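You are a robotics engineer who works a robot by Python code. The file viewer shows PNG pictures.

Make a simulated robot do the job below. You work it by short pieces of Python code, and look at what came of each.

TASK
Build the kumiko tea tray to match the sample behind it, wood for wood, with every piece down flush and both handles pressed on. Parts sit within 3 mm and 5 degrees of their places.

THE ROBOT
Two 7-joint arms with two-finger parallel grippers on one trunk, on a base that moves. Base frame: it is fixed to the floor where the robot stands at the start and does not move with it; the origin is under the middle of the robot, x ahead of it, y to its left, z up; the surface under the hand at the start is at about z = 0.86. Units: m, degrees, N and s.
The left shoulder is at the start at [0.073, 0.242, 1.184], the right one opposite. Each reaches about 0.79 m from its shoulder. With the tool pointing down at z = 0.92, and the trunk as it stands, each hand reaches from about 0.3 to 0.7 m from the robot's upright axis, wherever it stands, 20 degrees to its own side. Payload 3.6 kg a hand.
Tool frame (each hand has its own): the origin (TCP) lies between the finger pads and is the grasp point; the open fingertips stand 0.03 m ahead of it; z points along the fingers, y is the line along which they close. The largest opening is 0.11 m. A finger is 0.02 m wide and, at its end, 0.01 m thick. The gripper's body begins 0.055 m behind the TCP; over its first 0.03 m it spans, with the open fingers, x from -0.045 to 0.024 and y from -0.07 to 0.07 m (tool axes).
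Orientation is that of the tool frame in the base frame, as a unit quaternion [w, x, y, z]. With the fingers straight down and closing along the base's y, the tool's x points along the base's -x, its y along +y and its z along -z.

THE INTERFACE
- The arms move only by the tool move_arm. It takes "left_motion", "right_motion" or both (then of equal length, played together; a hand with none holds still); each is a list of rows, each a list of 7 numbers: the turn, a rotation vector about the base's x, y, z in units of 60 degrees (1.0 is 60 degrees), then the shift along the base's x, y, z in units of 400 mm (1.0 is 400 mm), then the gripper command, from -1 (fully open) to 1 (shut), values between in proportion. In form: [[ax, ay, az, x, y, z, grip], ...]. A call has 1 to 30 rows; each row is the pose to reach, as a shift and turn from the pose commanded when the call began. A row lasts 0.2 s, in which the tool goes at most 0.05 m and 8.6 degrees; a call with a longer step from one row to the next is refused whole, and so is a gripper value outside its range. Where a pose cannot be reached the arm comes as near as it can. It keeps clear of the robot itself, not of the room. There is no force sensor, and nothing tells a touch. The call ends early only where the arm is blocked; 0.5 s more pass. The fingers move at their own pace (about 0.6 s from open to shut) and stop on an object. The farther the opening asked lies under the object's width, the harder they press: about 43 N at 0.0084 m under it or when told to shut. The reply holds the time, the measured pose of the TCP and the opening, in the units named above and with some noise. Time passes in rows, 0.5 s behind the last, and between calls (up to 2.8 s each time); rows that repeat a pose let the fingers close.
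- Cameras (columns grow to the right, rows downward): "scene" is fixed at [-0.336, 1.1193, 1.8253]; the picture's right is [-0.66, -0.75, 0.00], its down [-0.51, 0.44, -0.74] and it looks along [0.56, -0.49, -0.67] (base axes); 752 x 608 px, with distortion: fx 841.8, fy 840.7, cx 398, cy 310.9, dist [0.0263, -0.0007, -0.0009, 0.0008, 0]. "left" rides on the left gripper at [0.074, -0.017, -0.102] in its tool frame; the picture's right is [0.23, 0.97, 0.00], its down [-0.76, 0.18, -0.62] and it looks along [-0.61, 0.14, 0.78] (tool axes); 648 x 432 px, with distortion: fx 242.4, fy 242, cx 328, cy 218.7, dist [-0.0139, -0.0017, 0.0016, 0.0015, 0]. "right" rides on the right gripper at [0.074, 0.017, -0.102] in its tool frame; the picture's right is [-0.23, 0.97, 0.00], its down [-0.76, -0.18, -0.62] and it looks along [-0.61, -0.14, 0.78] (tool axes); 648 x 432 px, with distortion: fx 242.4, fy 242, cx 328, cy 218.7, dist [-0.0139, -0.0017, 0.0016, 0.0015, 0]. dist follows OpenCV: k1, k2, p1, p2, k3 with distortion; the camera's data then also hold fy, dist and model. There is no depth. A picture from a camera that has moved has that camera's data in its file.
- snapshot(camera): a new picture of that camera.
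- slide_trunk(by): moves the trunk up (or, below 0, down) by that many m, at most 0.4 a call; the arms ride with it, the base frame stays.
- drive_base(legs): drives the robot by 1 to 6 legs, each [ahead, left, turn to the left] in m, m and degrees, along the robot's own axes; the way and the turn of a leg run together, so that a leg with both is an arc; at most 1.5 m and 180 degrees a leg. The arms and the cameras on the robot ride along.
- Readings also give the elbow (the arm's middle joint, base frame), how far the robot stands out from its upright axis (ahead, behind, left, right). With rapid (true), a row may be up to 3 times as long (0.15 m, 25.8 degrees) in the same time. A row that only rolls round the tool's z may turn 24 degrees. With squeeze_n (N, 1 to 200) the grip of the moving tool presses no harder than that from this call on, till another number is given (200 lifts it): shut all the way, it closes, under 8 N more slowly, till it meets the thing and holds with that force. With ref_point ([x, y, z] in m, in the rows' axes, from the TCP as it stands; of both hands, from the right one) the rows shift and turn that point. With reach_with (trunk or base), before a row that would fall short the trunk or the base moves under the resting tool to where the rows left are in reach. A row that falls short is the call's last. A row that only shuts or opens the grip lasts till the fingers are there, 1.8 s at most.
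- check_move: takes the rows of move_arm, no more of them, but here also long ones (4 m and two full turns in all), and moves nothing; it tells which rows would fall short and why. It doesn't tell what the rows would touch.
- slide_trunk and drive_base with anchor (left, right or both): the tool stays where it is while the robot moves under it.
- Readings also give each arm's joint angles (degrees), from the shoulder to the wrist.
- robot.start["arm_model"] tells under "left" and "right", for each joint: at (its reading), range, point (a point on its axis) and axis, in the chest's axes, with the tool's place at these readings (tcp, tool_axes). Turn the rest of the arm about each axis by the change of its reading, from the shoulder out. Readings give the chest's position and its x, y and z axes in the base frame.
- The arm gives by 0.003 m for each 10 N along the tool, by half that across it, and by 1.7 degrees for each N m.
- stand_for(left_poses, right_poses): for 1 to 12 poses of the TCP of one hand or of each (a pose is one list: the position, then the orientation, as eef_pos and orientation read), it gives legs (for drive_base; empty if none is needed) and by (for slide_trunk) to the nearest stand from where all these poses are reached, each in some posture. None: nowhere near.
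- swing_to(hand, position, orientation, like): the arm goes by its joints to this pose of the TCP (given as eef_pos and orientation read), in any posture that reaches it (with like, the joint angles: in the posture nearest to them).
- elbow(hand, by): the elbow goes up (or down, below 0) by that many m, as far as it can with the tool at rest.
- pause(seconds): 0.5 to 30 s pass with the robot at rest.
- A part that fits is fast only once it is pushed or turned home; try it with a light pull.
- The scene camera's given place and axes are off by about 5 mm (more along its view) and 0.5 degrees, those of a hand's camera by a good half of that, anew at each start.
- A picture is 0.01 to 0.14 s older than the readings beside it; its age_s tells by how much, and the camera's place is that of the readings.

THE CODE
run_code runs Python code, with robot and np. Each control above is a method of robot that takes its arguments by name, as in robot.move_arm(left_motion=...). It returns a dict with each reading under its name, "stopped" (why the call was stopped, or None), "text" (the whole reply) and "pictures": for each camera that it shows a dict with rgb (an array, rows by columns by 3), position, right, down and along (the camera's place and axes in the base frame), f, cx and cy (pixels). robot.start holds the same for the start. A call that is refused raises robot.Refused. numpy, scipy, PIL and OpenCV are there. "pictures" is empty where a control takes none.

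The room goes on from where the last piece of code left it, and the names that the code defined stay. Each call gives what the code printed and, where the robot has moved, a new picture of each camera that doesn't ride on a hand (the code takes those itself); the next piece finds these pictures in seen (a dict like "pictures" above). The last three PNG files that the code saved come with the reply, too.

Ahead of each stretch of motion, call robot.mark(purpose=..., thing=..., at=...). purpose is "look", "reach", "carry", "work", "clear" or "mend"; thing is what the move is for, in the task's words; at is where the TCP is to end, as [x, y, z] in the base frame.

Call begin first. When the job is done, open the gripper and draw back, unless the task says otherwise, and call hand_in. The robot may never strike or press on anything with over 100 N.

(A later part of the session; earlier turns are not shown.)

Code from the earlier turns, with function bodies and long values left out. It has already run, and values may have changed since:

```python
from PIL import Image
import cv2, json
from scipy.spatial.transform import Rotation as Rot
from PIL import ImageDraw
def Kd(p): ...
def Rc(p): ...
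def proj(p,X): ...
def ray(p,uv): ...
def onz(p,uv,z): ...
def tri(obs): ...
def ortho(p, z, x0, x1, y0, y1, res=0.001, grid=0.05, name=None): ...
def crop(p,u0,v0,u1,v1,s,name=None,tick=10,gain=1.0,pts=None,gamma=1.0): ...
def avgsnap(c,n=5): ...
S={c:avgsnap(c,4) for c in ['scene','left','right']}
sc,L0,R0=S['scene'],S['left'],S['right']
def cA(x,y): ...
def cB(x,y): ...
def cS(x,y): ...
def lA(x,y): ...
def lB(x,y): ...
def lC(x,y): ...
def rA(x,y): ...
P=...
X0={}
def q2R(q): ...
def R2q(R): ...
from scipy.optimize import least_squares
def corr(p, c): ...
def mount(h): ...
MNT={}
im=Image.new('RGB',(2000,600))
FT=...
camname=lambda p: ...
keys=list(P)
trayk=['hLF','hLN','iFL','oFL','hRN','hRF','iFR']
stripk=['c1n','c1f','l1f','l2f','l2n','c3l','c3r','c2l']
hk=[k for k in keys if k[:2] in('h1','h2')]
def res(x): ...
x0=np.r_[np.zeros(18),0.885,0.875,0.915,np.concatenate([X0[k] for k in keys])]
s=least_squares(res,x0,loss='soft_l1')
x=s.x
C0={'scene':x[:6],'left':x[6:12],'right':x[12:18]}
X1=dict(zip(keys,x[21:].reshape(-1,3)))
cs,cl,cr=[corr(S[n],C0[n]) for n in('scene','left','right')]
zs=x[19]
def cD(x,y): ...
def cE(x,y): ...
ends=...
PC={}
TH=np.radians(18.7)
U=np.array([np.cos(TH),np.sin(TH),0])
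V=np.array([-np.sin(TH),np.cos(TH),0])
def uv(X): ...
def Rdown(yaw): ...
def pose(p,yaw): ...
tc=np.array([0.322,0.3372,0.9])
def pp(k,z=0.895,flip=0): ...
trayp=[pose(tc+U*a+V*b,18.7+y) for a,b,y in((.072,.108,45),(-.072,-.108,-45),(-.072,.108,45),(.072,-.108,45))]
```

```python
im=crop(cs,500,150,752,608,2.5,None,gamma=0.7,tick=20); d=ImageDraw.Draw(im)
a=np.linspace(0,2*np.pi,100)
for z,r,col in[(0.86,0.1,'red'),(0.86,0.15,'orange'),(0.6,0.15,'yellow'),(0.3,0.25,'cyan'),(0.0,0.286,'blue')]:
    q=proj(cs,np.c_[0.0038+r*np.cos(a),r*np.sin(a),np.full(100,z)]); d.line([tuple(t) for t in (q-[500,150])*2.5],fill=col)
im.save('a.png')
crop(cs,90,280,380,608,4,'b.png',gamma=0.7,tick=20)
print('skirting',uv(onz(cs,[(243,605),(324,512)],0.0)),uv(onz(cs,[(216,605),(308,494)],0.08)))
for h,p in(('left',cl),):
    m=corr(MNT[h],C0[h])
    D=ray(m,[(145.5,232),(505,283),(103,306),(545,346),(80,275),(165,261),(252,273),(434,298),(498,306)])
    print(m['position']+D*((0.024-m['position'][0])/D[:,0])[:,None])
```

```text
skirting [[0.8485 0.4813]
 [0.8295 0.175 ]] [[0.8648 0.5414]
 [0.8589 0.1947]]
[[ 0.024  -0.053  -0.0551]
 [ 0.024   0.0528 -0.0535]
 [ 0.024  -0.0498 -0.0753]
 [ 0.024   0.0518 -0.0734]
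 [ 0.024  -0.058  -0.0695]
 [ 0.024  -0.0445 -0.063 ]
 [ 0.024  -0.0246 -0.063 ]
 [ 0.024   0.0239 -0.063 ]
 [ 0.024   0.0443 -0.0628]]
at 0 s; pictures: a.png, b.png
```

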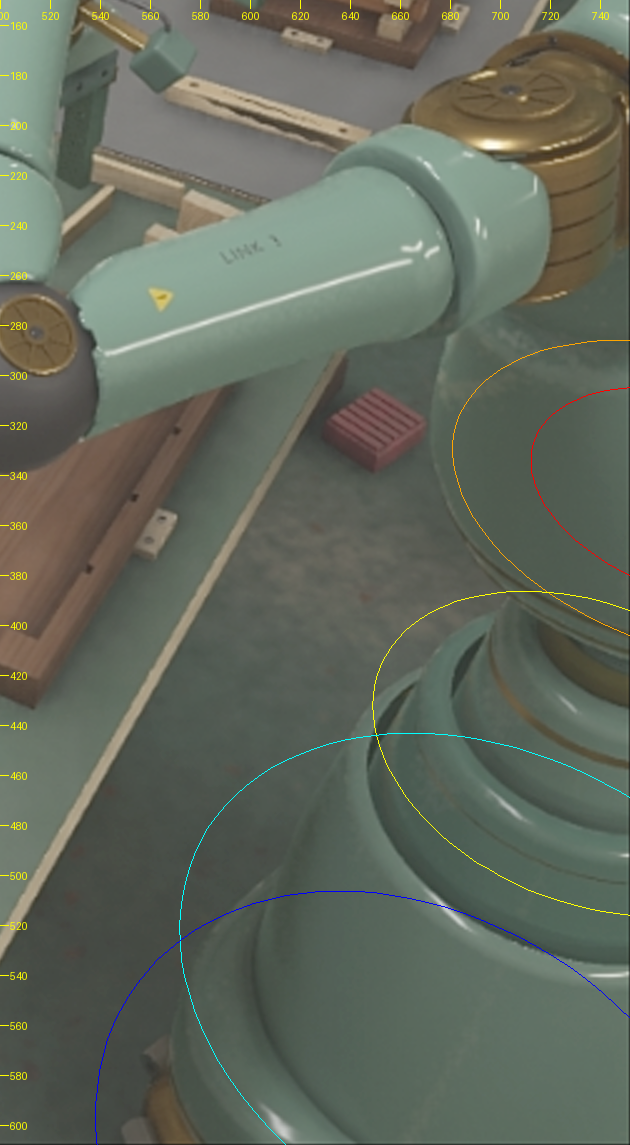

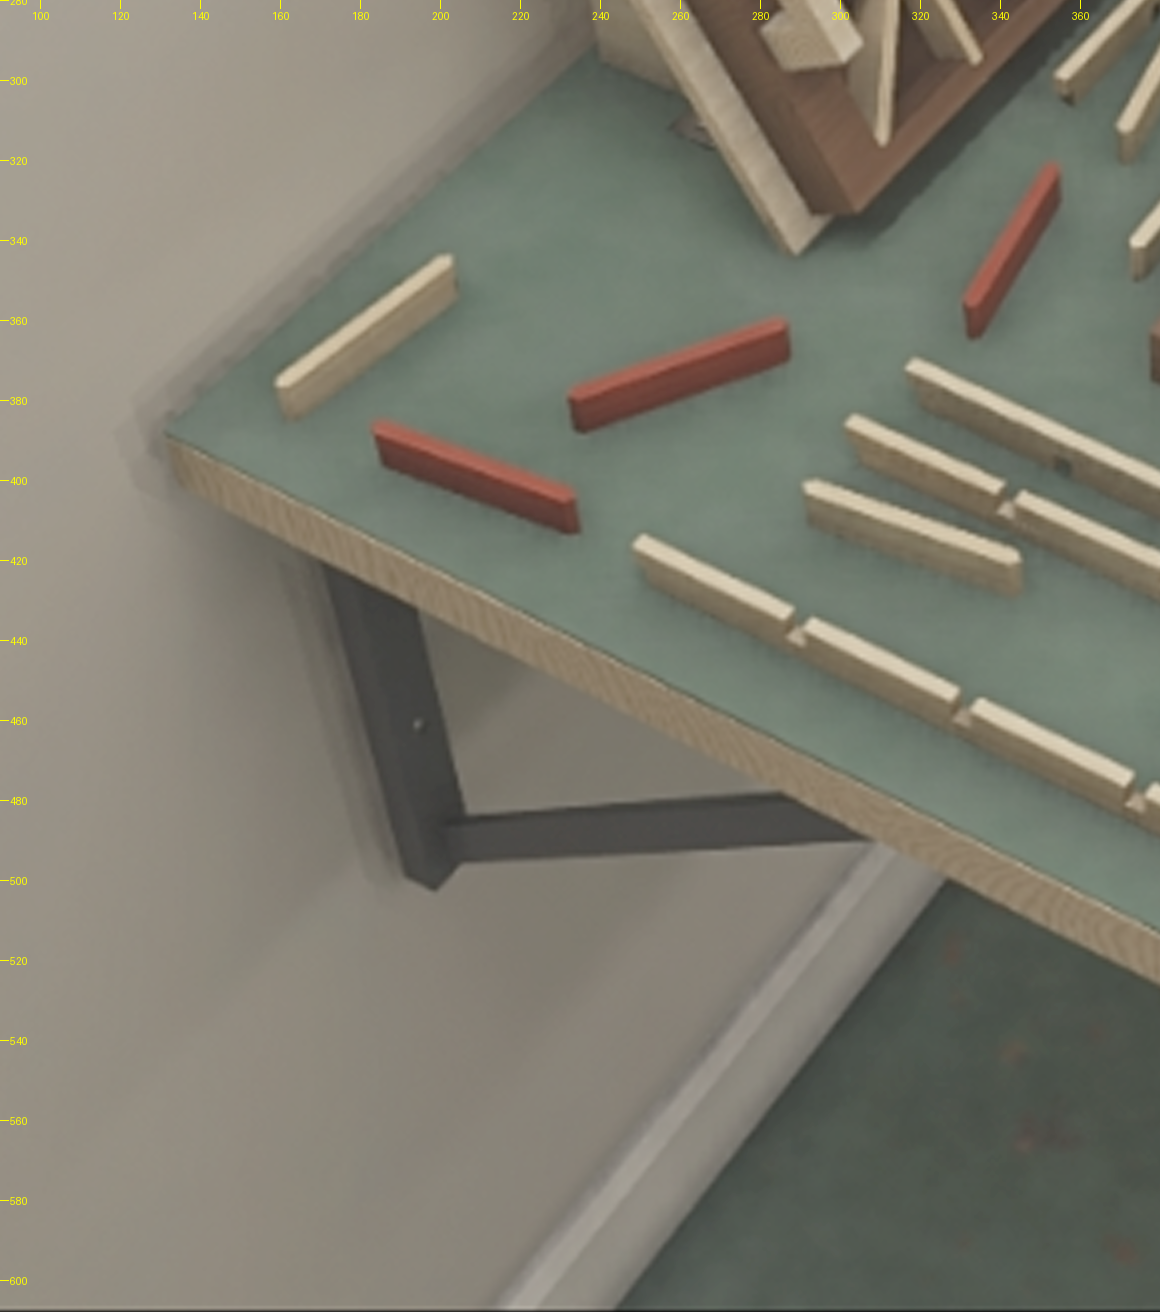

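```python
AM=robot.start['arm_model']
def rotm(a,t):
    K=np.array([[0,-a[2],a[1]],[a[2],0,-a[0]],[-a[1],a[0],0]]); return np.eye(3)+np.sin(t)*K+(1-np.cos(t))*K@K
for h in AM:
    m=AM[h]; m['A']=np.array(m['axis'])/np.linalg.norm(m['axis'],axis=1,keepdims=True); m['P']=np.array(m['point']); m['q0']=np.array(m['at']); m['rg']=np.array(m['range'])
def fk(h,q):
    m=AM[h]; R=np.eye(3); t=np.zeros(3); ax=[];pt=[]
    for i in range(7):
        ax.append(R@m['A'][i]); pt.append(R@m['P'][i]+t)
        Ri=rotm(m['A'][i],np.radians(q[i]-m['q0'][i])); t=R@(m['P'][i]-Ri@m['P'][i])+t; R=R@Ri
    return R@np.array(m['tcp'])+t, R@np.array(m['tool_axes']).T, np.array(ax), np.array(pt)
def ik(h,q,p,R,it=60,null=0.3):
    m=AM[h]; q=np.array(q,float); lo,hi=m['rg'].T; mid=(lo+hi)/2; hw=(hi-lo)/2
    for k in range(it):
        t,Rt,ax,pt=fk(h,q)
        e=np.r_[p-t,0.2*Rot.from_matrix(R@Rt.T).as_rotvec()]
        J=np.r_[np.cross(ax,t-pt).T,0.2*ax.T]
        Ji=J.T@np.linalg.inv(J@J.T+1e-4*np.eye(6))
        g=-((q-mid)/hw)**5*null*(k<it-8)
        dq=Ji@e+(np.eye(7)-Ji@J)@g
        dq*=min(1,0.3/ (np.abs(dq).max()+1e-9))
        q=np.clip(q+np.degrees(dq),lo,hi)
    t,Rt,ax,pt=fk(h,q)
    return q,np.linalg.norm(p-t)+0.2*np.linalg.norm(Rot.from_matrix(R@Rt.T).as_rotvec()),pt
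def chest(u0,v0,hd,dz=0,pitch=8.5):
    Rz=Rot.from_euler('z',18.7+hd,degrees=True).as_matrix()
    return U*u0+V*v0+Rz@np.array([0.336*np.sin(np.radians(pitch)),0,1.1863+dz]), Rz@Rot.from_euler('y',pitch,degrees=True).as_matrix()
def W(u,v,z): return U*u+V*v+np.array([0,0,z])
def ikw(h,q,ch,p,R,**k):
    q,e,pt=ik(h,q,ch[1].T@(p-ch[0]),ch[1].T@R,**k); return q,e,pt@ch[1].T+ch[0]
ch=chest(0.03,0.216,0)
for h in('left','right'):
    for name,p in(('tray',W(.413,.216,.9)),('side',W(.48,.216+(0.27 if h=='left' else -0.27),.9))):
        q=AM[h]['q0']
        q,e,pt=ikw(h,q,ch,p,Rdown(18.7)); qs=q
        for sg in(1,-1):
            q=qs
            for y in range(0,181,30):
                q,e,pt=ikw(h,q,ch,p,Rdown(18.7+sg*y),it=30)
                print(h,name,sg*y,np.round(q),round(e,4),np.round(uv(pt[3]),2),round(pt[3][2],2))
```

```text
left tray 0 [  91.   13. -100.  106.  110.  -97.  124.] 0.0 [0.41 0.5 ] 1.14
left tray 30 [  98.   12. -107.  106.  110.  -87.  151.] 0.0 [0.41 0.49] 1.17
left tray 60 [ 114.    4. -124.  106.  116.  -64.  172.] 0.0003 [0.4  0.45] 1.25
left tray 90 [ 134.  -16. -146.  106.  144.  -32.  172.] 0.0003 [0.35 0.35] 1.34
left tray 120 [ 140.  -23. -147.  107.  164.  -25.  172.] 0.0796 [0.32 0.32] 1.35
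left tray 150 [ 144.  -23. -147.  107.  164.  -22.  172.] 0.194 [0.31 0.32] 1.37
left tray 180 [ 151.  -23. -147.  108.  164.  -20.  172.] 0.3348 [0.29 0.32] 1.39
left tray 0 [  91.   13. -100.  106.  110.  -97.  124.] 0.0 [0.41 0.5 ] 1.14
left tray -30 [  88.   14.  -97.  106.  109. -101.   95.] 0.0 [0.4 0.5] 1.13
left tray -60 [  87.   14.  -95.  106.  109. -103.   66.] 0.0 [0.4 0.5] 1.12
left tray -90 [  87.   14.  -95.  106.  109. -104.   36.] 0.0 [0.4 0.5] 1.12
left tray -120 [  87.   14.  -95.  106.  109. -104.    6.] 0.0 [0.4 0.5] 1.12
left tray -150 [  87.   14.  -95.  106.  109. -104.  -24.] 0.0 [0.4 0.5] 1.12
left tray -180 [  86.   14.  -95.  106.  109. -104.  -54.] 0.0 [0.4 0.5] 1.12
left side 0 [  80.   56.  -84.  110.  109. -102.   86.] 0.0 [0.29 0.7 ] 1.12
left side 30 [  82.   56.  -87.  110.  109. -100.  115.] 0.0 [0.29 0.7 ] 1.13
left side 60 [ 87.  56. -93. 110. 109. -96. 144.] 0.0 [0.29 0.7 ] 1.14
left side 90 [  96.   55. -105.  110.  109.  -89.  172.] 0.0 [0.3 0.7] 1.17
left side 120 [ 128.   39. -147.  110.  117.  -54.  172.] 0.0781 [0.33 0.64] 1.29
left side 150 [ 149.   13. -147.  126.  148.  -18.  172.] 0.3918 [0.31 0.51] 1.41
left side 180 [ 152.    8. -147.  132.  164.   -9.  172.] 0.4675 [0.3  0.49] 1.42
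left side 0 [  80.   56.  -84.  110.  109. -102.   86.] 0.0 [0.29 0.7 ] 1.12
left side -30 [  79.   56.  -83.  110.  109. -103.   56.] 0.0 [0.29 0.7 ] 1.12
left side -60 [  79.   56.  -82.  110.  109. -103.   26.] 0.0 [0.29 0.7 ] 1.12
left side -90 [  78.   56.  -82.  110.  109. -103.   -4.] 0.0 [0.29 0.7 ] 1.12
left side -120 [  78.   56.  -82.  110.  109. -103.  -34.] 0.0 [0.29 0.7 ] 1.12
left side -150 [  78.   56.  -82.  110.  109. -103.  -64.] 0.0 [0.29 0.7 ] 1.12
left side -180 [  78.   56.  -81.  110.  109. -104.  -94.] 0.0 [0.29 0.7 ] 1.12
right tray 0 [ 103.   10. -112.  106. -115.   81. -108.] 0.0 [ 0.41 -0.05] 1.2
right tray 30 [ 106.    9. -115.  106. -111.   77. -136.] 0.0 [ 0.41 -0.05] 1.21
right tray 60 [ 110.    6. -120.  106. -105.   70. -164.] 0.0 [ 0.41 -0.04] 1.23
right tray 90 [ 118.    1. -128.  106.  -93.   58. -172.] 0.0683 [ 0.4  -0.01] 1.27
right tray 120 [ 119.    0. -129.  106.  -92.   56. -172.] 0.1721 [ 0.4 -0. ] 1.28
right tray 150 [ 120.    0. -130.  107.  -91.   55. -172.] 0.2764 [ 0.4 -0. ] 1.28
right tray 180 [ 120.    0. -130.  107.  -91.   55. -172.] 0.3813 [ 0.4 -0. ] 1.28
right tray 0 [ 103.   10. -112.  106. -115.   81. -108.] 0.0 [ 0.41 -0.05] 1.2
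right tray -30 [ 101.   11. -110.  106. -117.   83.  -78.] 0.0 [ 0.41 -0.06] 1.19
right tray -60 [ 101.   11. -110.  106. -118.   84.  -49.] 0.0 [ 0.41 -0.06] 1.19
right tray -90 [ 100.   11. -109.  106. -118.   84.  -19.] 0.0 [ 0.41 -0.06] 1.18
right tray -120 [ 100.   11. -109.  106. -118.   84.   11.] 0.0 [ 0.41 -0.06] 1.18
right tray -150 [ 100.   11. -109.  106. -118.   84.   41.] 0.0 [ 0.41 -0.06] 1.18
right tray -180 [ 100.   11. -109.  106. -118.   85.   71.] 0.0 [ 0.41 -0.06] 1.18
right side 0 [ 102.   54. -113.  110. -119.   84. -148.] 0.0 [ 0.3  -0.26] 1.19
right side 30 [ 112.   51. -125.  110. -111.   75. -172.] 0.0096 [ 0.31 -0.25] 1.22
right side 60 [ 124.   43. -143.  110.  -98.   60. -172.] 0.1 [ 0.33 -0.22] 1.27
right side 90 [ 126.   40. -147.  110.  -95.   56. -172.] 0.2025 [ 0.33 -0.22] 1.28
right side 120 [ 127.   40. -147.  110.  -93.   55. -172.] 0.3165 [ 0.33 -0.21] 1.28
right side 150 [ 127.   40. -147.  110.  -92.   54. -172.] 0.4251 [ 0.33 -0.21] 1.28
right side 180 [ 127.   40. -147.  110.  -92.   54. -172.] 0.5306 [ 0.33 -0.21] 1.28
right side 0 [ 102.   54. -113.  110. -119.   84. -148.] 0.0 [ 0.3  -0.26] 1.19
right side -30 [  98.   55. -107.  110. -122.   88. -120.] 0.0 [ 0.3  -0.27] 1.17
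right side -60 [  95.   55. -103.  110. -124.   90.  -91.] 0.0 [ 0.3  -0.27] 1.17
right side -90 [  94.   56. -102.  110. -125.   91.  -62.] 0.0 [ 0.3  -0.27] 1.16
right side -120 [  94.   56. -102.  110. -125.   91.  -32.] 0.0 [ 0.3  -0.27] 1.16
right side -150 [  94.   56. -102.  110. -125.   91.   -2.] 0.0 [ 0.3  -0.27] 1.16
right side -180 [  94.   56. -102.  110. -125.   91.   28.] 0.0 [ 0.3  -0.27] 1.16
at 0 s; pictures: none, as the robot has not moved
```

```python
for j4 in(2,20,40,134.6,144):
    q=AM['left']['q0'].copy(); q[3]=j4; t,R,ax,pt=fk('left',q); print(j4,np.linalg.norm(t-R[:,2]*0.19-pt[1]))
VIEWS=[dict(cam=c,p=S[c],tag='start') for c in S]
LOG=[]
def note(r,tag=''):
    global RD
    RD=r; LOG.append((tag,{k:v for k,v in r.items() if k!='pictures'}))
def snap(c,tag=''):
    p=robot.snapshot(camera=c)['pictures'][c]; VIEWS.append(dict(cam=c,p=p,tag=tag,rd=LOG[-1][1])); return len(VIEWS)-1
robot.mark(purpose='reach',thing='long strip',at=[float(v) for v in W(0.366,0.572,1.105)])
r=robot.drive_base(legs=[[0.009,0.2327,18.7]]); note(r,'drive1')
print(r['text']); print(r['pictures'].keys())
for c in('left','right','scene'):
    i=snap(c,'A'); p=VIEWS[i]['p']; print(i,c,p['position'],p['along'],p['right'])
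    Image.fromarray(p['rgb']).resize((p['rgb'].shape[1]*2,p['rgb'].shape[0]*2),Image.LANCZOS).save(c+'.png')
```

```text
2 0.6008997769236939
20 0.6010040148763773
40 0.5838033676883084
134.6 0.28621805820839685
144 0.24197209002826103
clock: 2.4
left_eef_pos: [0.1556, 0.6618, 1.1041]
left_orientation: [-0.001, -0.163, 0.987, -0.001]
left_width: 0.1099
left_joint angles: [84.8, 82.8, -49.7, 134.7, 163.9, -142.1, 110.1]
left_elbow: [-0.0743, 0.7985, 1.1881]
right_eef_pos: [0.2888, 0.3735, 1.135]
right_orientation: [-0.001, -0.163, 0.987, -0.002]
right_width: 0.1098
right_joint angles: [126.9, 8.6, -91.0, 105.3, -94.5, 103.8, -117.1]
right_elbow: [0.3837, 0.0957, 1.3329]
trunk travel left (down, up): [-0.3, 0.463]
robot x, y, heading: [-0.0294, 0.2289, 18.7]
stands out: [0.424, 0.284, 0.619, 0.312]
chest position: [0.0197, 0.2494, 1.1861]
chest axes: [[0.9363, 0.3186, -0.1479], [-0.3223, 0.9466, -0.001], [0.1397, 0.0486, 0.989]]
dict_keys([])
3 left [0.0911 0.6223 1.2067] [ 0.528   0.3287 -0.7831] [-0.5299  0.848  -0.0014]
4 right [0.2142 0.3659 1.2375] [ 0.6197  0.0611 -0.7825] [-0.0991  0.9951 -0.0007]
5 scene [-0.336   1.1193  1.8253] [ 0.5601 -0.4876 -0.6697] [-0.6566 -0.7542  0.    ]
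at 2 s; pictures: scene, left.png, right.png, scene.png
```

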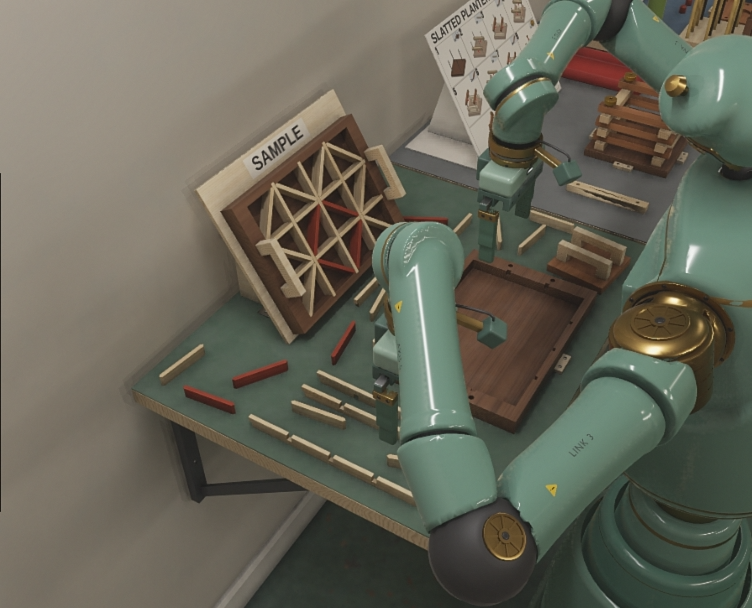

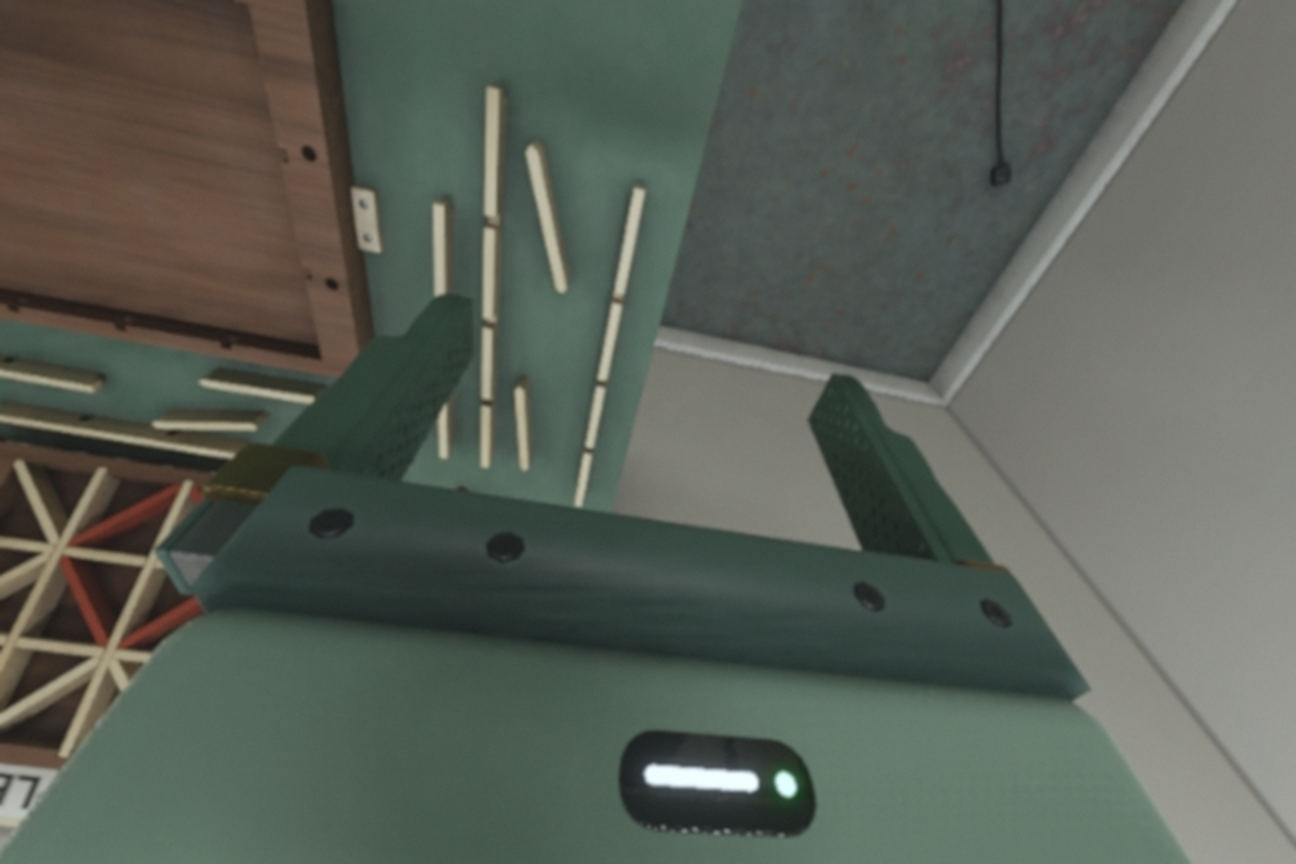

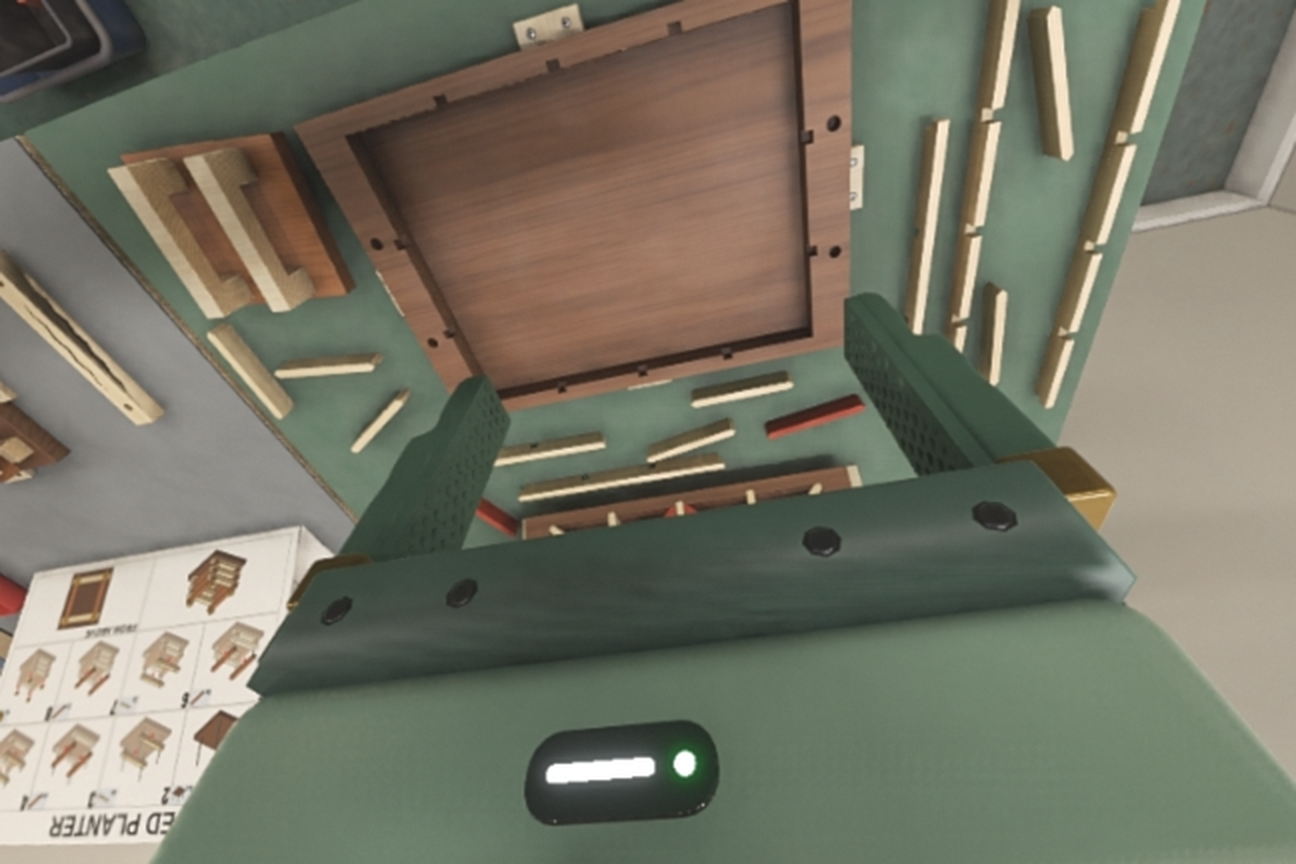

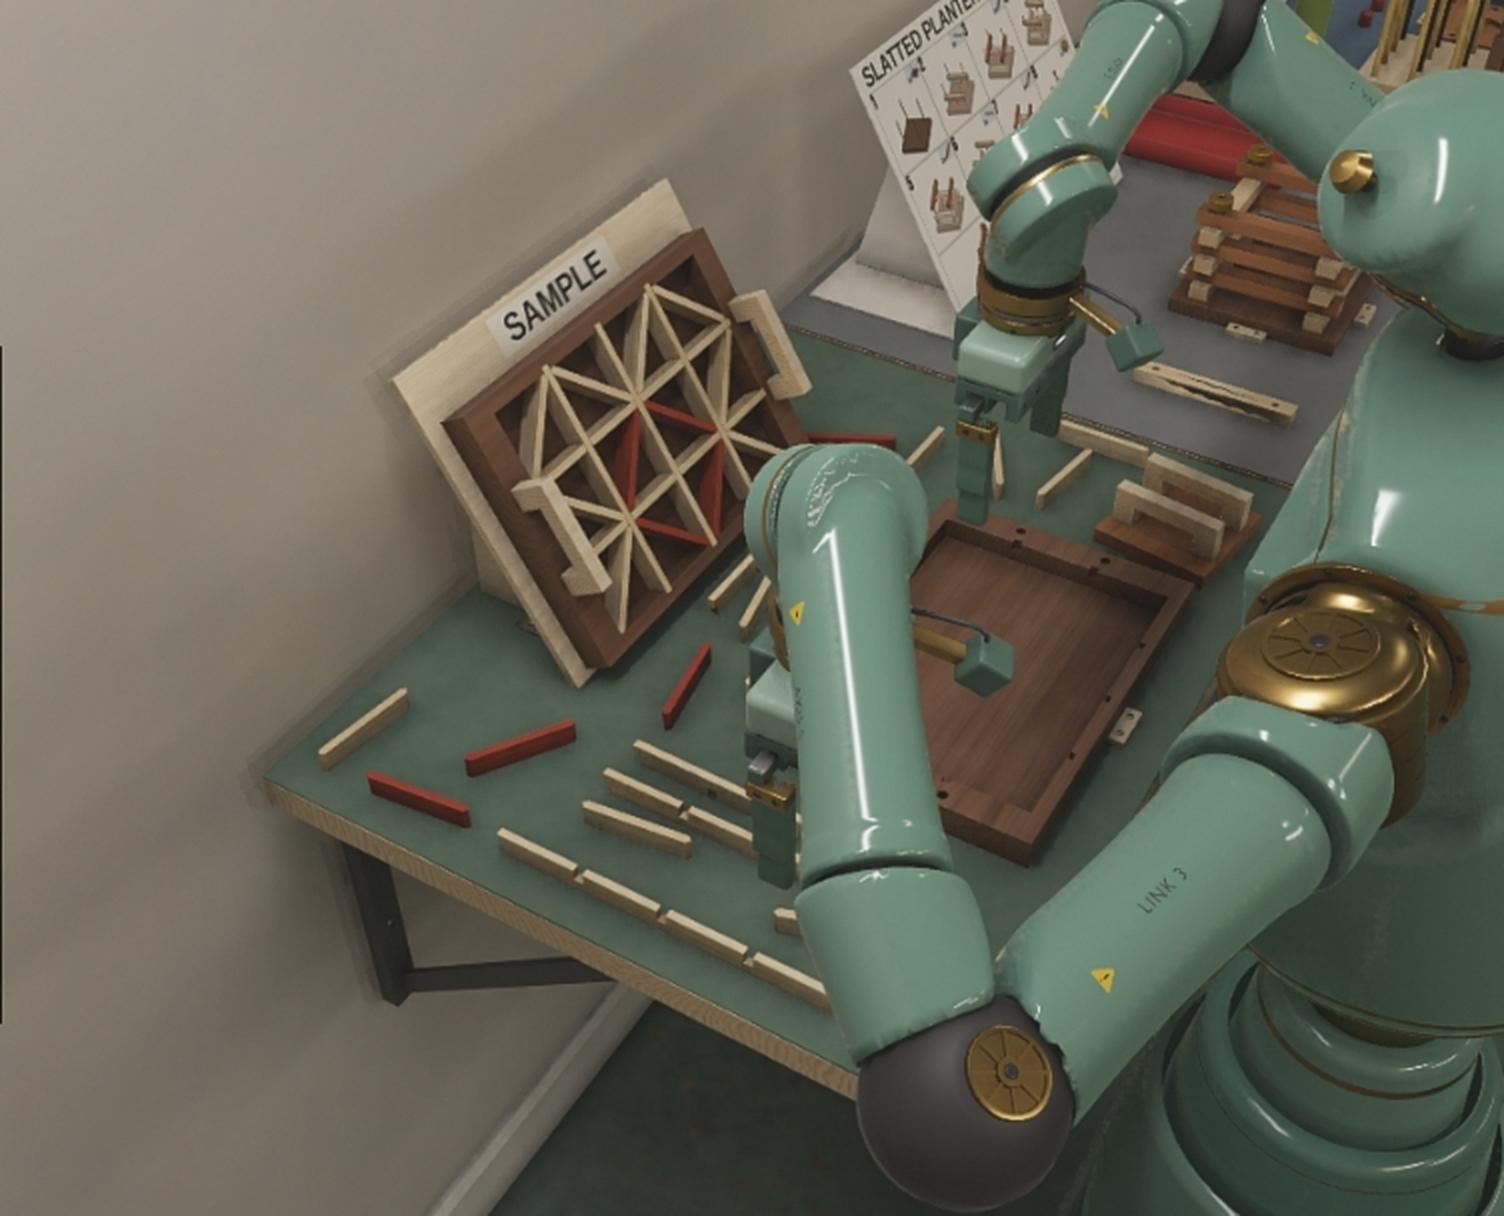

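```python
from scipy.ndimage import map_coordinates, gaussian_filter1d
from scipy.sparse import lil_matrix
PAR={'T.x':0.322,'T.y':0.3372,'T.a':np.radians(18.7),'T.z':0.8852,'iu':0.105,'iv':0.141,'ou':0.118,'ov':0.171,'sw':0.0037,'sd':0.005,'pt':0.072,'hu':0.04,'hv':0.158,'hr':0.004,
     'zs':0.8769,'th':0.003,'Ll':0.145,'Lc':0.109,'Ld':0.0457,'nw':0.0037,'zh':0.9095,'Lh':0.05,'Wh':0.007}
for k,(A,B) in PC.items():
    d=B-A; c=(A+B)/2
    if k=='Wh': c=A+d/np.linalg.norm(d)*0.0457*1; 
    if k=='Rd': c=A+d/np.linalg.norm(d)*0.0457*1
    PAR[k+'.x'],PAR[k+'.y'],PAR[k+'.a']=c[0],c[1],np.arctan2(d[1],d[0])
for k,n in(('H1','h1'),('H2','h2')):
    c=np.mean([X1[n+s] for s in('nl','nr','fl','fr')],0); d=X1[n+'fl']-X1[n+'nl']
    PAR[k+'.x'],PAR[k+'.y'],PAR[k+'.a']=c[0],c[1],np.arctan2(d[1],d[0])
for c in C0:
    for i in range(6): PAR[f'{c}.{i}']=C0[c][i]
def poly(pts): 
    pts=np.array(pts,float); return np.stack([pts,np.roll(pts,-1,0)],1)
def local_edges(o,Q):
    # counter-clockwise edges of the top face (material on the left)
    k=o[0]
    if k=='T':
        iu,iv,ou,ov,sw,sd,pt=[Q[n] for n in('iu','iv','ou','ov','sw','sd','pt')]
        E=[poly([(ou,ov),(-ou,ov),(-ou,-ov),(ou,-ov)])]
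        pts=[(iu,iv)]
        for c in(pt,0,-pt): pts+=[(iu,c+sw),(iu+sd,c+sw),(iu+sd,c-sw),(iu,c-sw)]
        pts+=[(iu,-iv)]
        for c in(pt/2,-pt/2): pts+=[(c+sw,-iv),(c+sw,-iv-sd),(c-sw,-iv-sd),(c-sw,-iv)]
        pts=pts+[(-a,-b) for a,b in pts]
        E.append(poly(pts))
        an=-np.arange(12)*np.pi/6
        for a in(1,-1):
            for b in(1,-1): E.append(poly(np.c_[a*Q['hu']+Q['hr']*np.cos(an),b*Q['hv']+Q['hr']*np.sin(an)]))
        return np.concatenate(E)
    t=Q['th']
    rect=lambda a,b,t: poly([(b,t),(a,t),(a,-t),(b,-t)])
    if k=='L':
        L,n,pt=Q['Ll'],Q['nw'],Q['pt']
        return np.concatenate([rect(-L,-pt-n,t),rect(-pt+n,-n,t),rect(n,pt-n,t),rect(pt+n,L,t)])
    if k=='C': return rect(-Q['Lc'],Q['Lc'],t)
    if k=='H': return rect(-Q['Lh'],Q['Lh'],Q['Wh'])
    L=Q['Ld']; return poly([(L,0),(L-t,t),(-L+t,t),(-L,0),(-L+t,-t),(L-t,-t)])
def objz(o,Q): return Q[o+'.z'] if o+'.z' in Q else (Q['zh'] if o[0]=='H' else Q['zs'])
def objR(o,Q):
    a=Q[o+'.a']; R=np.array([[np.cos(a),-np.sin(a),0],[np.sin(a),np.cos(a),0],[0,0,1]])
    if o+'.p' in Q: R=R@rotm(np.array([0,1.,0]),Q[o+'.p'])
    return R
def edges(o,Q):
    E=local_edges(o,Q); E=np.concatenate([E,np.zeros(E.shape[:2]+(1,))],-1)
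    return E@objR(o,Q).T+np.array([Q[o+'.x'],Q[o+'.y'],objz(o,Q)])
def vcam(i,Q):
    v=VIEWS[i]; c=np.array([Q[f"{v['cam']}.{j}"]+Q.get(f'v{i}.{j}',0) for j in range(6)])
    return corr(v.get('pp',v['p']),c)
def gmask(h,w,Q):
    m=corr(MNT[h],np.array([Q[f'{h}.{j}'] for j in range(6)])); M=np.zeros((432,648),np.uint8)
    bx=[((-.045,.024),(-.055,.055),(-.078,-.054)),((-.03,.024),(-.056,.056),(-.1,-.07))]
    for s in(1,-1):
        bx+=[((-.0105,.0105),(s*w/2,s*(w/2+.0105)),(0,.0305)),((-.0115,.0115),(s*w/2,s*(w/2+.017)),(-.055,.006)),((-.013,.013),(s*w/2,s*(w/2+.022)),(-.065,-.04))]
    for b in bx:
        c=np.array([[x,y,z] for x in b[0] for y in b[1] for z in b[2]]); q=proj(m,c); q=q[q[:,0]>-9000]
        cv2.fillConvexPoly(M,cv2.convexHull(np.round(q).astype(np.int32)),1)
    M[300:,100:560]=1
    return cv2.dilate(M,np.ones((7,7),np.uint8))
def boxes(objs,Q):
    B=[]
    for o in objs:
        if o=='T': continue
        L={'L':Q['Ll'],'C':Q['Lc'],'H':Q['Lh']}.get(o[0],Q['Ld']); t=Q['Wh'] if o[0]=='H' else Q['th']; H=0.036 if o[0]=='H' else 0.016
        B.append((o,np.array([Q[o+'.x'],Q[o+'.y'],objz(o,Q)-H/2]),objR(o,Q),np.array([L,t,H/2])))
    B.append(('Tb',np.array([Q['T.x'],Q['T.y'],Q['T.z']-0.0125]),objR('T',Q),np.array([Q['ou'],Q['ov'],0.012])))
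    return B
def hidden(c,X,B,own):
    h=np.zeros(len(X),bool)
    for o,cen,R,hs in B:
        if o==own or (o=='Tb' and (own=='T' or own.endswith('p'))): continue
        a=(c-cen)@R; d=(X-c)@R; d[np.abs(d)<1e-9]=1e-9
        t1=(-hs-a)/d; t2=(hs-a)/d; tn=np.minimum(t1,t2).max(1); tf=np.maximum(t1,t2).min(1)
        h|=(tn<tf)&(tn<0.995)&(tf>0)
    return h
def measure(i,Q,w=3.0,objs=None,step=4.0):
    v=VIEWS[i]; cam=vcam(i,Q); img=v['p']['rgb'].astype(np.float32); Hh,Ww=img.shape[:2]
    M=gmask(v['cam'],v['w'],Q) if v['cam']!='scene' else v.get('mask',np.zeros((Hh,Ww),np.uint8))
    B=boxes(v['objs'],Q); out={}
    ss=np.arange(-w-2.5,w+2.51,0.25)
    for o in (objs or v['objs']):
        if o not in v['objs']: continue
        E=edges(o,Q); ei=[];fr=[]
        pe=proj(cam,E); ln=np.linalg.norm(pe[:,1]-pe[:,0],axis=1); l3=np.linalg.norm(E[:,1]-E[:,0],axis=1)
        for j in range(len(E)):
            l=min(ln[j],l3[j]*2500); n=max(1,int(l/step)); 
            if l<1.2: continue
            ei+=[j]*n; fr+=list((np.arange(n)+0.5)/n if l<12 else (2.5+(l-5)*(np.arange(n)+0.5)/n)/l)
        if not ei: continue
        ei=np.array(ei);fr=np.array(fr); D=E[ei,1]-E[ei,0]; X=E[ei,0]+fr[:,None]*D
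        p=proj(cam,X); t=proj(cam,X+D/np.linalg.norm(D,axis=1,keepdims=True)*1e-4)-p; t/=np.linalg.norm(t,axis=1,keepdims=True)+1e-12
        n=np.c_[-t[:,1],t[:,0]]
        ok=(p[:,0]>6)&(p[:,0]<Ww-7)&(p[:,1]>6)&(p[:,1]<Hh-7)
        ok[ok]&=M[np.round(p[ok,1]).astype(int),np.round(p[ok,0]).astype(int)]==0
        ok&=~hidden(cam['position'],X,B,o)
        if not ok.any(): continue
        ei,fr,p,t,n=ei[ok],fr[ok],p[ok],t[ok],n[ok]; half=np.minimum(1.5,ln[ei]/6)
        pr=0
        for a in(-1,0,1):
            q=p[:,None]+ss[None,:,None]*n[:,None]+(a*half[:,None]*t)[:,None]
            pr=pr+cv2.remap(img,q[...,0].astype(np.float32),q[...,1].astype(np.float32),cv2.INTER_CUBIC)/3
        g=gaussian_filter1d(pr,2.0,axis=1,order=1)*4
        if o[0]=='T': sg=np.linalg.norm(g*[1,1,1],axis=2)/1.7; thr=4
        elif o[0]=='R': sg=-g[...,0]; thr=7
        else: sg=-g.mean(2); thr=7
        pk=(sg[:,1:-1]>=sg[:,:-2])&(sg[:,1:-1]>sg[:,2:])&(np.abs(ss[1:-1])<=w)
        sc_=np.where(pk,sg[:,1:-1]*np.exp(-0.5*(ss[1:-1]/w)**2),0); j=sc_.argmax(1)+1; r=np.arange(len(j))
        a,b,c=sg[r,j-1],sg[r,j],sg[r,j+1]; s0=ss[j]+0.25*0.5*(a-c)/(a-2*b+c-1e-9)
        good=(sc_.max(1)>0)&(b>thr)
        ins=pr[r,np.clip(j-6,0,len(ss)-1)]
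        if o[0]=='T': good&=ins[:,0]>ins[:,1]*1.1
        elif o[0]=='R': good&=ins[:,0]>ins[:,1]*1.35
        else: good&=(ins[:,0]>ins[:,1]*0.98)&(ins[:,0]>120)
        if good.any(): out[o]=(ei[good],fr[good],(p+s0[:,None]*n)[good],n[good],np.minimum(1,b[good]/12))
    return out
def vres(i,m,Q,EC):
    cam=vcam(i,Q); X=[];e=[];n=[];w=[];ob=[]
    for o,(ei,fr,pt,nn,ww) in m.items():
        E=EC[o]; X.append(E[ei,0]+fr[:,None]*(E[ei,1]-E[ei,0])); e.append(pt);n.append(nn);w.append(ww); ob.append(np.full(len(ww),Q.get(f"b{VIEWS[i]['cam']}{'T' if o[0]=='T' else 'P'}",0)))
    if not X: return np.zeros(0)
    return (((proj(cam,np.concatenate(X))-np.concatenate(e))*np.concatenate(n)).sum(1)+np.concatenate(ob))*np.concatenate(w)
def solve(Q,free,MS,pri,extra=None,it=4,sig=0.6):
    Q=dict(Q); objs=set(o for m in MS.values() for o in m)
    for k in free: Q.setdefault(k,0.0)
    for _ in range(it):
        EC={o:edges(o,Q) for o in objs}; r0={i:vres(i,m,Q,EC) for i,m in MS.items()}
        off=np.cumsum([0]+[len(r0[i]) for i in MS]); off=dict(zip(MS,off)); r=np.concatenate(list(r0.values()))
        x0=extra(Q) if extra else np.zeros(0)
        J=np.zeros((len(r),len(free))); Jx=np.zeros((len(x0),len(free)))
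        for c,k in enumerate(free):
            Q2=dict(Q); Q2[k]+=1e-6; a=k.split('.')[0]
            if a in objs: E2=dict(EC); E2[a]=edges(a,Q2); vs=[i for i in MS if a in MS[i]]
            elif a in('left','right','scene'): E2=EC; vs=[i for i in MS if VIEWS[i]['cam']==a]
            elif a[0]=='v' and a[1:].isdigit(): E2=EC; vs=[int(a[1:])] if int(a[1:]) in MS else []
            else: E2={o:edges(o,Q2) for o in objs}; vs=list(MS)
            for i in vs: J[off[i]:off[i]+len(r0[i]),c]=(vres(i,MS[i],Q2,E2)-r0[i])/1e-6
            if extra: Jx[:,c]=(extra(Q2)-x0)/1e-6
        wt=1/(1+(r/0.4)**2)/sig**2
        Hs=J.T@(J*wt[:,None])+Jx.T@Jx; g=J.T@(wt*r)+Jx.T@x0
        for c,k in enumerate(free):
            mu,s=pri.get(k,(Q[k],0.02)); Hs[c,c]+=1/s**2; g[c]+=(Q[k]-mu)/s**2
        d=np.linalg.solve(Hs,-g)
        for c,k in enumerate(free): Q[k]+=d[c]
    return Q,dict(zip(free,np.sqrt(np.diag(np.linalg.inv(Hs))))),r0
def overlay(i,Q,box,s,name=None,m=None,gamma=0.8,objs=None):
    v=VIEWS[i]; cam=vcam(i,Q); im=crop(v['p'],*box,s,None,gamma=gamma,tick=20); d=ImageDraw.Draw(im)
    for o in objs or v['objs']:
        for A,B in edges(o,Q):
            q=proj(cam,A+np.linspace(0,1,8)[:,None]*(B-A))
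            if q.min()>-5000: d.line([tuple(t) for t in (q-box[:2])*s],fill=(0,255,255))
    if m:
        for o in m:
            for x,y in (m[o][2]-box[:2])*s: d.ellipse([x-1,y-1,x+1,y+1],fill=(255,0,255))
    if name: im.save(name)
    return im
OBJS=['T']+list(PC)+['H1','H2']
for v in VIEWS: v['objs']=list(OBJS); v['w']=0.11
def polymask(pl):
    M=np.zeros((608,752),np.uint8)
    for p in pl: cv2.fillPoly(M,[np.array(p,np.int32)],1)
    return M
smp=[(190,185),(335,85),(410,190),(410,228),(290,348)]
VIEWS[0]['mask']=polymask([smp,[(455,220),(480,70),(560,70),(580,180),(543,190),(543,228),(526,228),(526,262),(640,200),(752,160),(752,270),(540,330),(510,345),(470,335),(455,300)]])
VIEWS[5]['mask']=polymask([smp,[(368,250),(400,218),(470,230),(460,298),(512,320),(512,352),(472,352),(490,480),(600,380),(620,280),(752,0),(752,608),(425,608),(396,450),(372,448)],[(475,150),(545,150),(535,222),(498,222),(498,266),(475,266)]])
def extraF(Q):
    r=[]
    for h in FT:
        m=corr(MNT[h],np.array([Q[f'{h}.{j}'] for j in range(6)]))
        r+=list(((proj(m,np.array([a for a,b in FT[h]]))-np.array([b for a,b in FT[h]]))/0.8).ravel())
    return np.array(r)
def priors(vs):
    pri={}
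    for j in range(6):
        pri[f'scene.{j}']=(0,0.005 if j<3 else 0.007)
        for h in('left','right'): pri[f'{h}.{j}']=(0,0.0025 if j<3 else 0.004)
        for i in vs:
            if VIEWS[i]['cam']!='scene': pri[f'v{i}.{j}']=(0,0.0004 if j<3 else 0.0015)
    for c in('left','right','scene'):
        for t in 'TP': pri[f'b{c}{t}']=(0,0.3)
    return pri
vs=list(range(6)); pri=priors(vs)
Q=dict(PAR)
for w,fd in((4,False),(3,False),(2,True),(1.5,True)):
    MS={i:measure(i,Q,w) for i in vs}
    free=[k for k in PAR if fd or '.' in k or k in('zs','zh')]+[k for k in pri if k not in PAR and (fd or k[0]!='b')]
    Q,sd,r0=solve(Q,free,MS,pri,extraF)
    print({i:(len(r),round(float(np.median(np.abs(r))),2)) for i,r in r0.items()})
print({k:(round(Q[k],4),round(sd[k],4)) for k in free if '.' not in k or k[0]=='T'})
for c in('scene','left','right'): print(c,np.array([Q[f'{c}.{j}'] for j in range(6)]))
for i in(1,2,3,4): print(i,np.array([Q[f'v{i}.{j}'] for j in range(6)]))
overlay(4,Q,(40,0,340,280),4.5,'a.png',MS[4]); overlay(4,Q,(320,0,620,280),4.5,'b.png',MS[4]); overlay(3,Q,(100,0,380,280),4.5,'c.png',MS[3])
```

```text
{0: (789, 0.25), 1: (1014, 0.4), 2: (518, 0.24), 3: (513, 0.37), 4: (973, 0.25), 5: (582, 0.22)}
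{0: (776, 0.25), 1: (1020, 0.39), 2: (517, 0.24), 3: (505, 0.39), 4: (974, 0.25), 5: (581, 0.22)}
{0: (776, 0.06), 1: (1032, 0.07), 2: (512, 0.06), 3: (512, 0.08), 4: (971, 0.09), 5: (583, 0.06)}
{0: (781, 0.06), 1: (1038, 0.07), 2: (517, 0.06), 3: (506, 0.08), 4: (974, 0.09), 5: (592, 0.06)}
{'T.x': (np.float64(0.3227), np.float64(0.0005)), 'T.y': (np.float64(0.3378), np.float64(0.0003)), 'T.a': (np.float64(0.3289), np.float64(0.0011)), 'T.z': (np.float64(0.8848), np.float64(0.0007)), 'iu': (np.float64(0.1047), np.float64(0.0002)), 'iv': (np.float64(0.1408), np.float64(0.0002)), 'ou': (np.float64(0.1173), np.float64(0.0002)), 'ov': (np.float64(0.1683), np.float64(0.0002)), 'sw': (np.float64(0.0039), np.float64(0.0002)), 'sd': (np.float64(0.005), np.float64(0.0002)), 'pt': (np.float64(0.072), np.float64(0.0002)), 'hu': (np.float64(0.04), np.float64(0.0001)), 'hv': (np.float64(0.1581), np.float64(0.0002)), 'hr': (np.float64(0.0044), np.float64(0.0001)), 'zs': (np.float64(0.8768), np.float64(0.0007)), 'th': (np.float64(0.0035), np.float64(0.0001)), 'Ll': (np.float64(0.1449), np.float64(0.0003)), 'Lc': (np.float64(0.1089), np.float64(0.0003)), 'Ld': (np.float64(0.0457), np.float64(0.0002)), 'nw': (np.float64(0.0037), np.float64(0.0001)), 'zh': (np.float64(0.9087), np.float64(0.0007)), 'Lh': (np.float64(0.0499), np.float64(0.0002)), 'Wh': (np.float64(0.007), np.float64(0.02)), 'bleftT': (np.float64(0.2808), np.float64(0.0817)), 'bleftP': (np.float64(0.1607), np.float64(0.0349)), 'brightT': (np.float64(0.161), np.float64(0.0804)), 'brightP': (np.float64(0.0369), np.float64(0.0318)), 'bsceneT': (np.float64(0.0841), np.float64(0.0651)), 'bsceneP': (np.float64(-0.0073), np.float64(0.0322))}
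scene [-0.0024 -0.0016  0.0061 -0.0005  0.0042 -0.0059]
left [-0.0006 -0.0005  0.001  -0.0016  0.0047  0.0057]
right [-0.0015 -0.0003 -0.0007  0.0004  0.0003 -0.001 ]
1 [ 0.0003  0.0004  0.0001 -0.0008  0.001   0.0004]
2 [-0.0003  0.0002 -0.0001 -0.0006  0.0006 -0.0001]
3 [ 0.      0.      0.0001 -0.0004  0.0006 -0.0002]
4 [-0.0001 -0.0005 -0.0001  0.0015 -0.0014 -0.0001]
at 2 s; pictures: a.png, b.png, c.png
```

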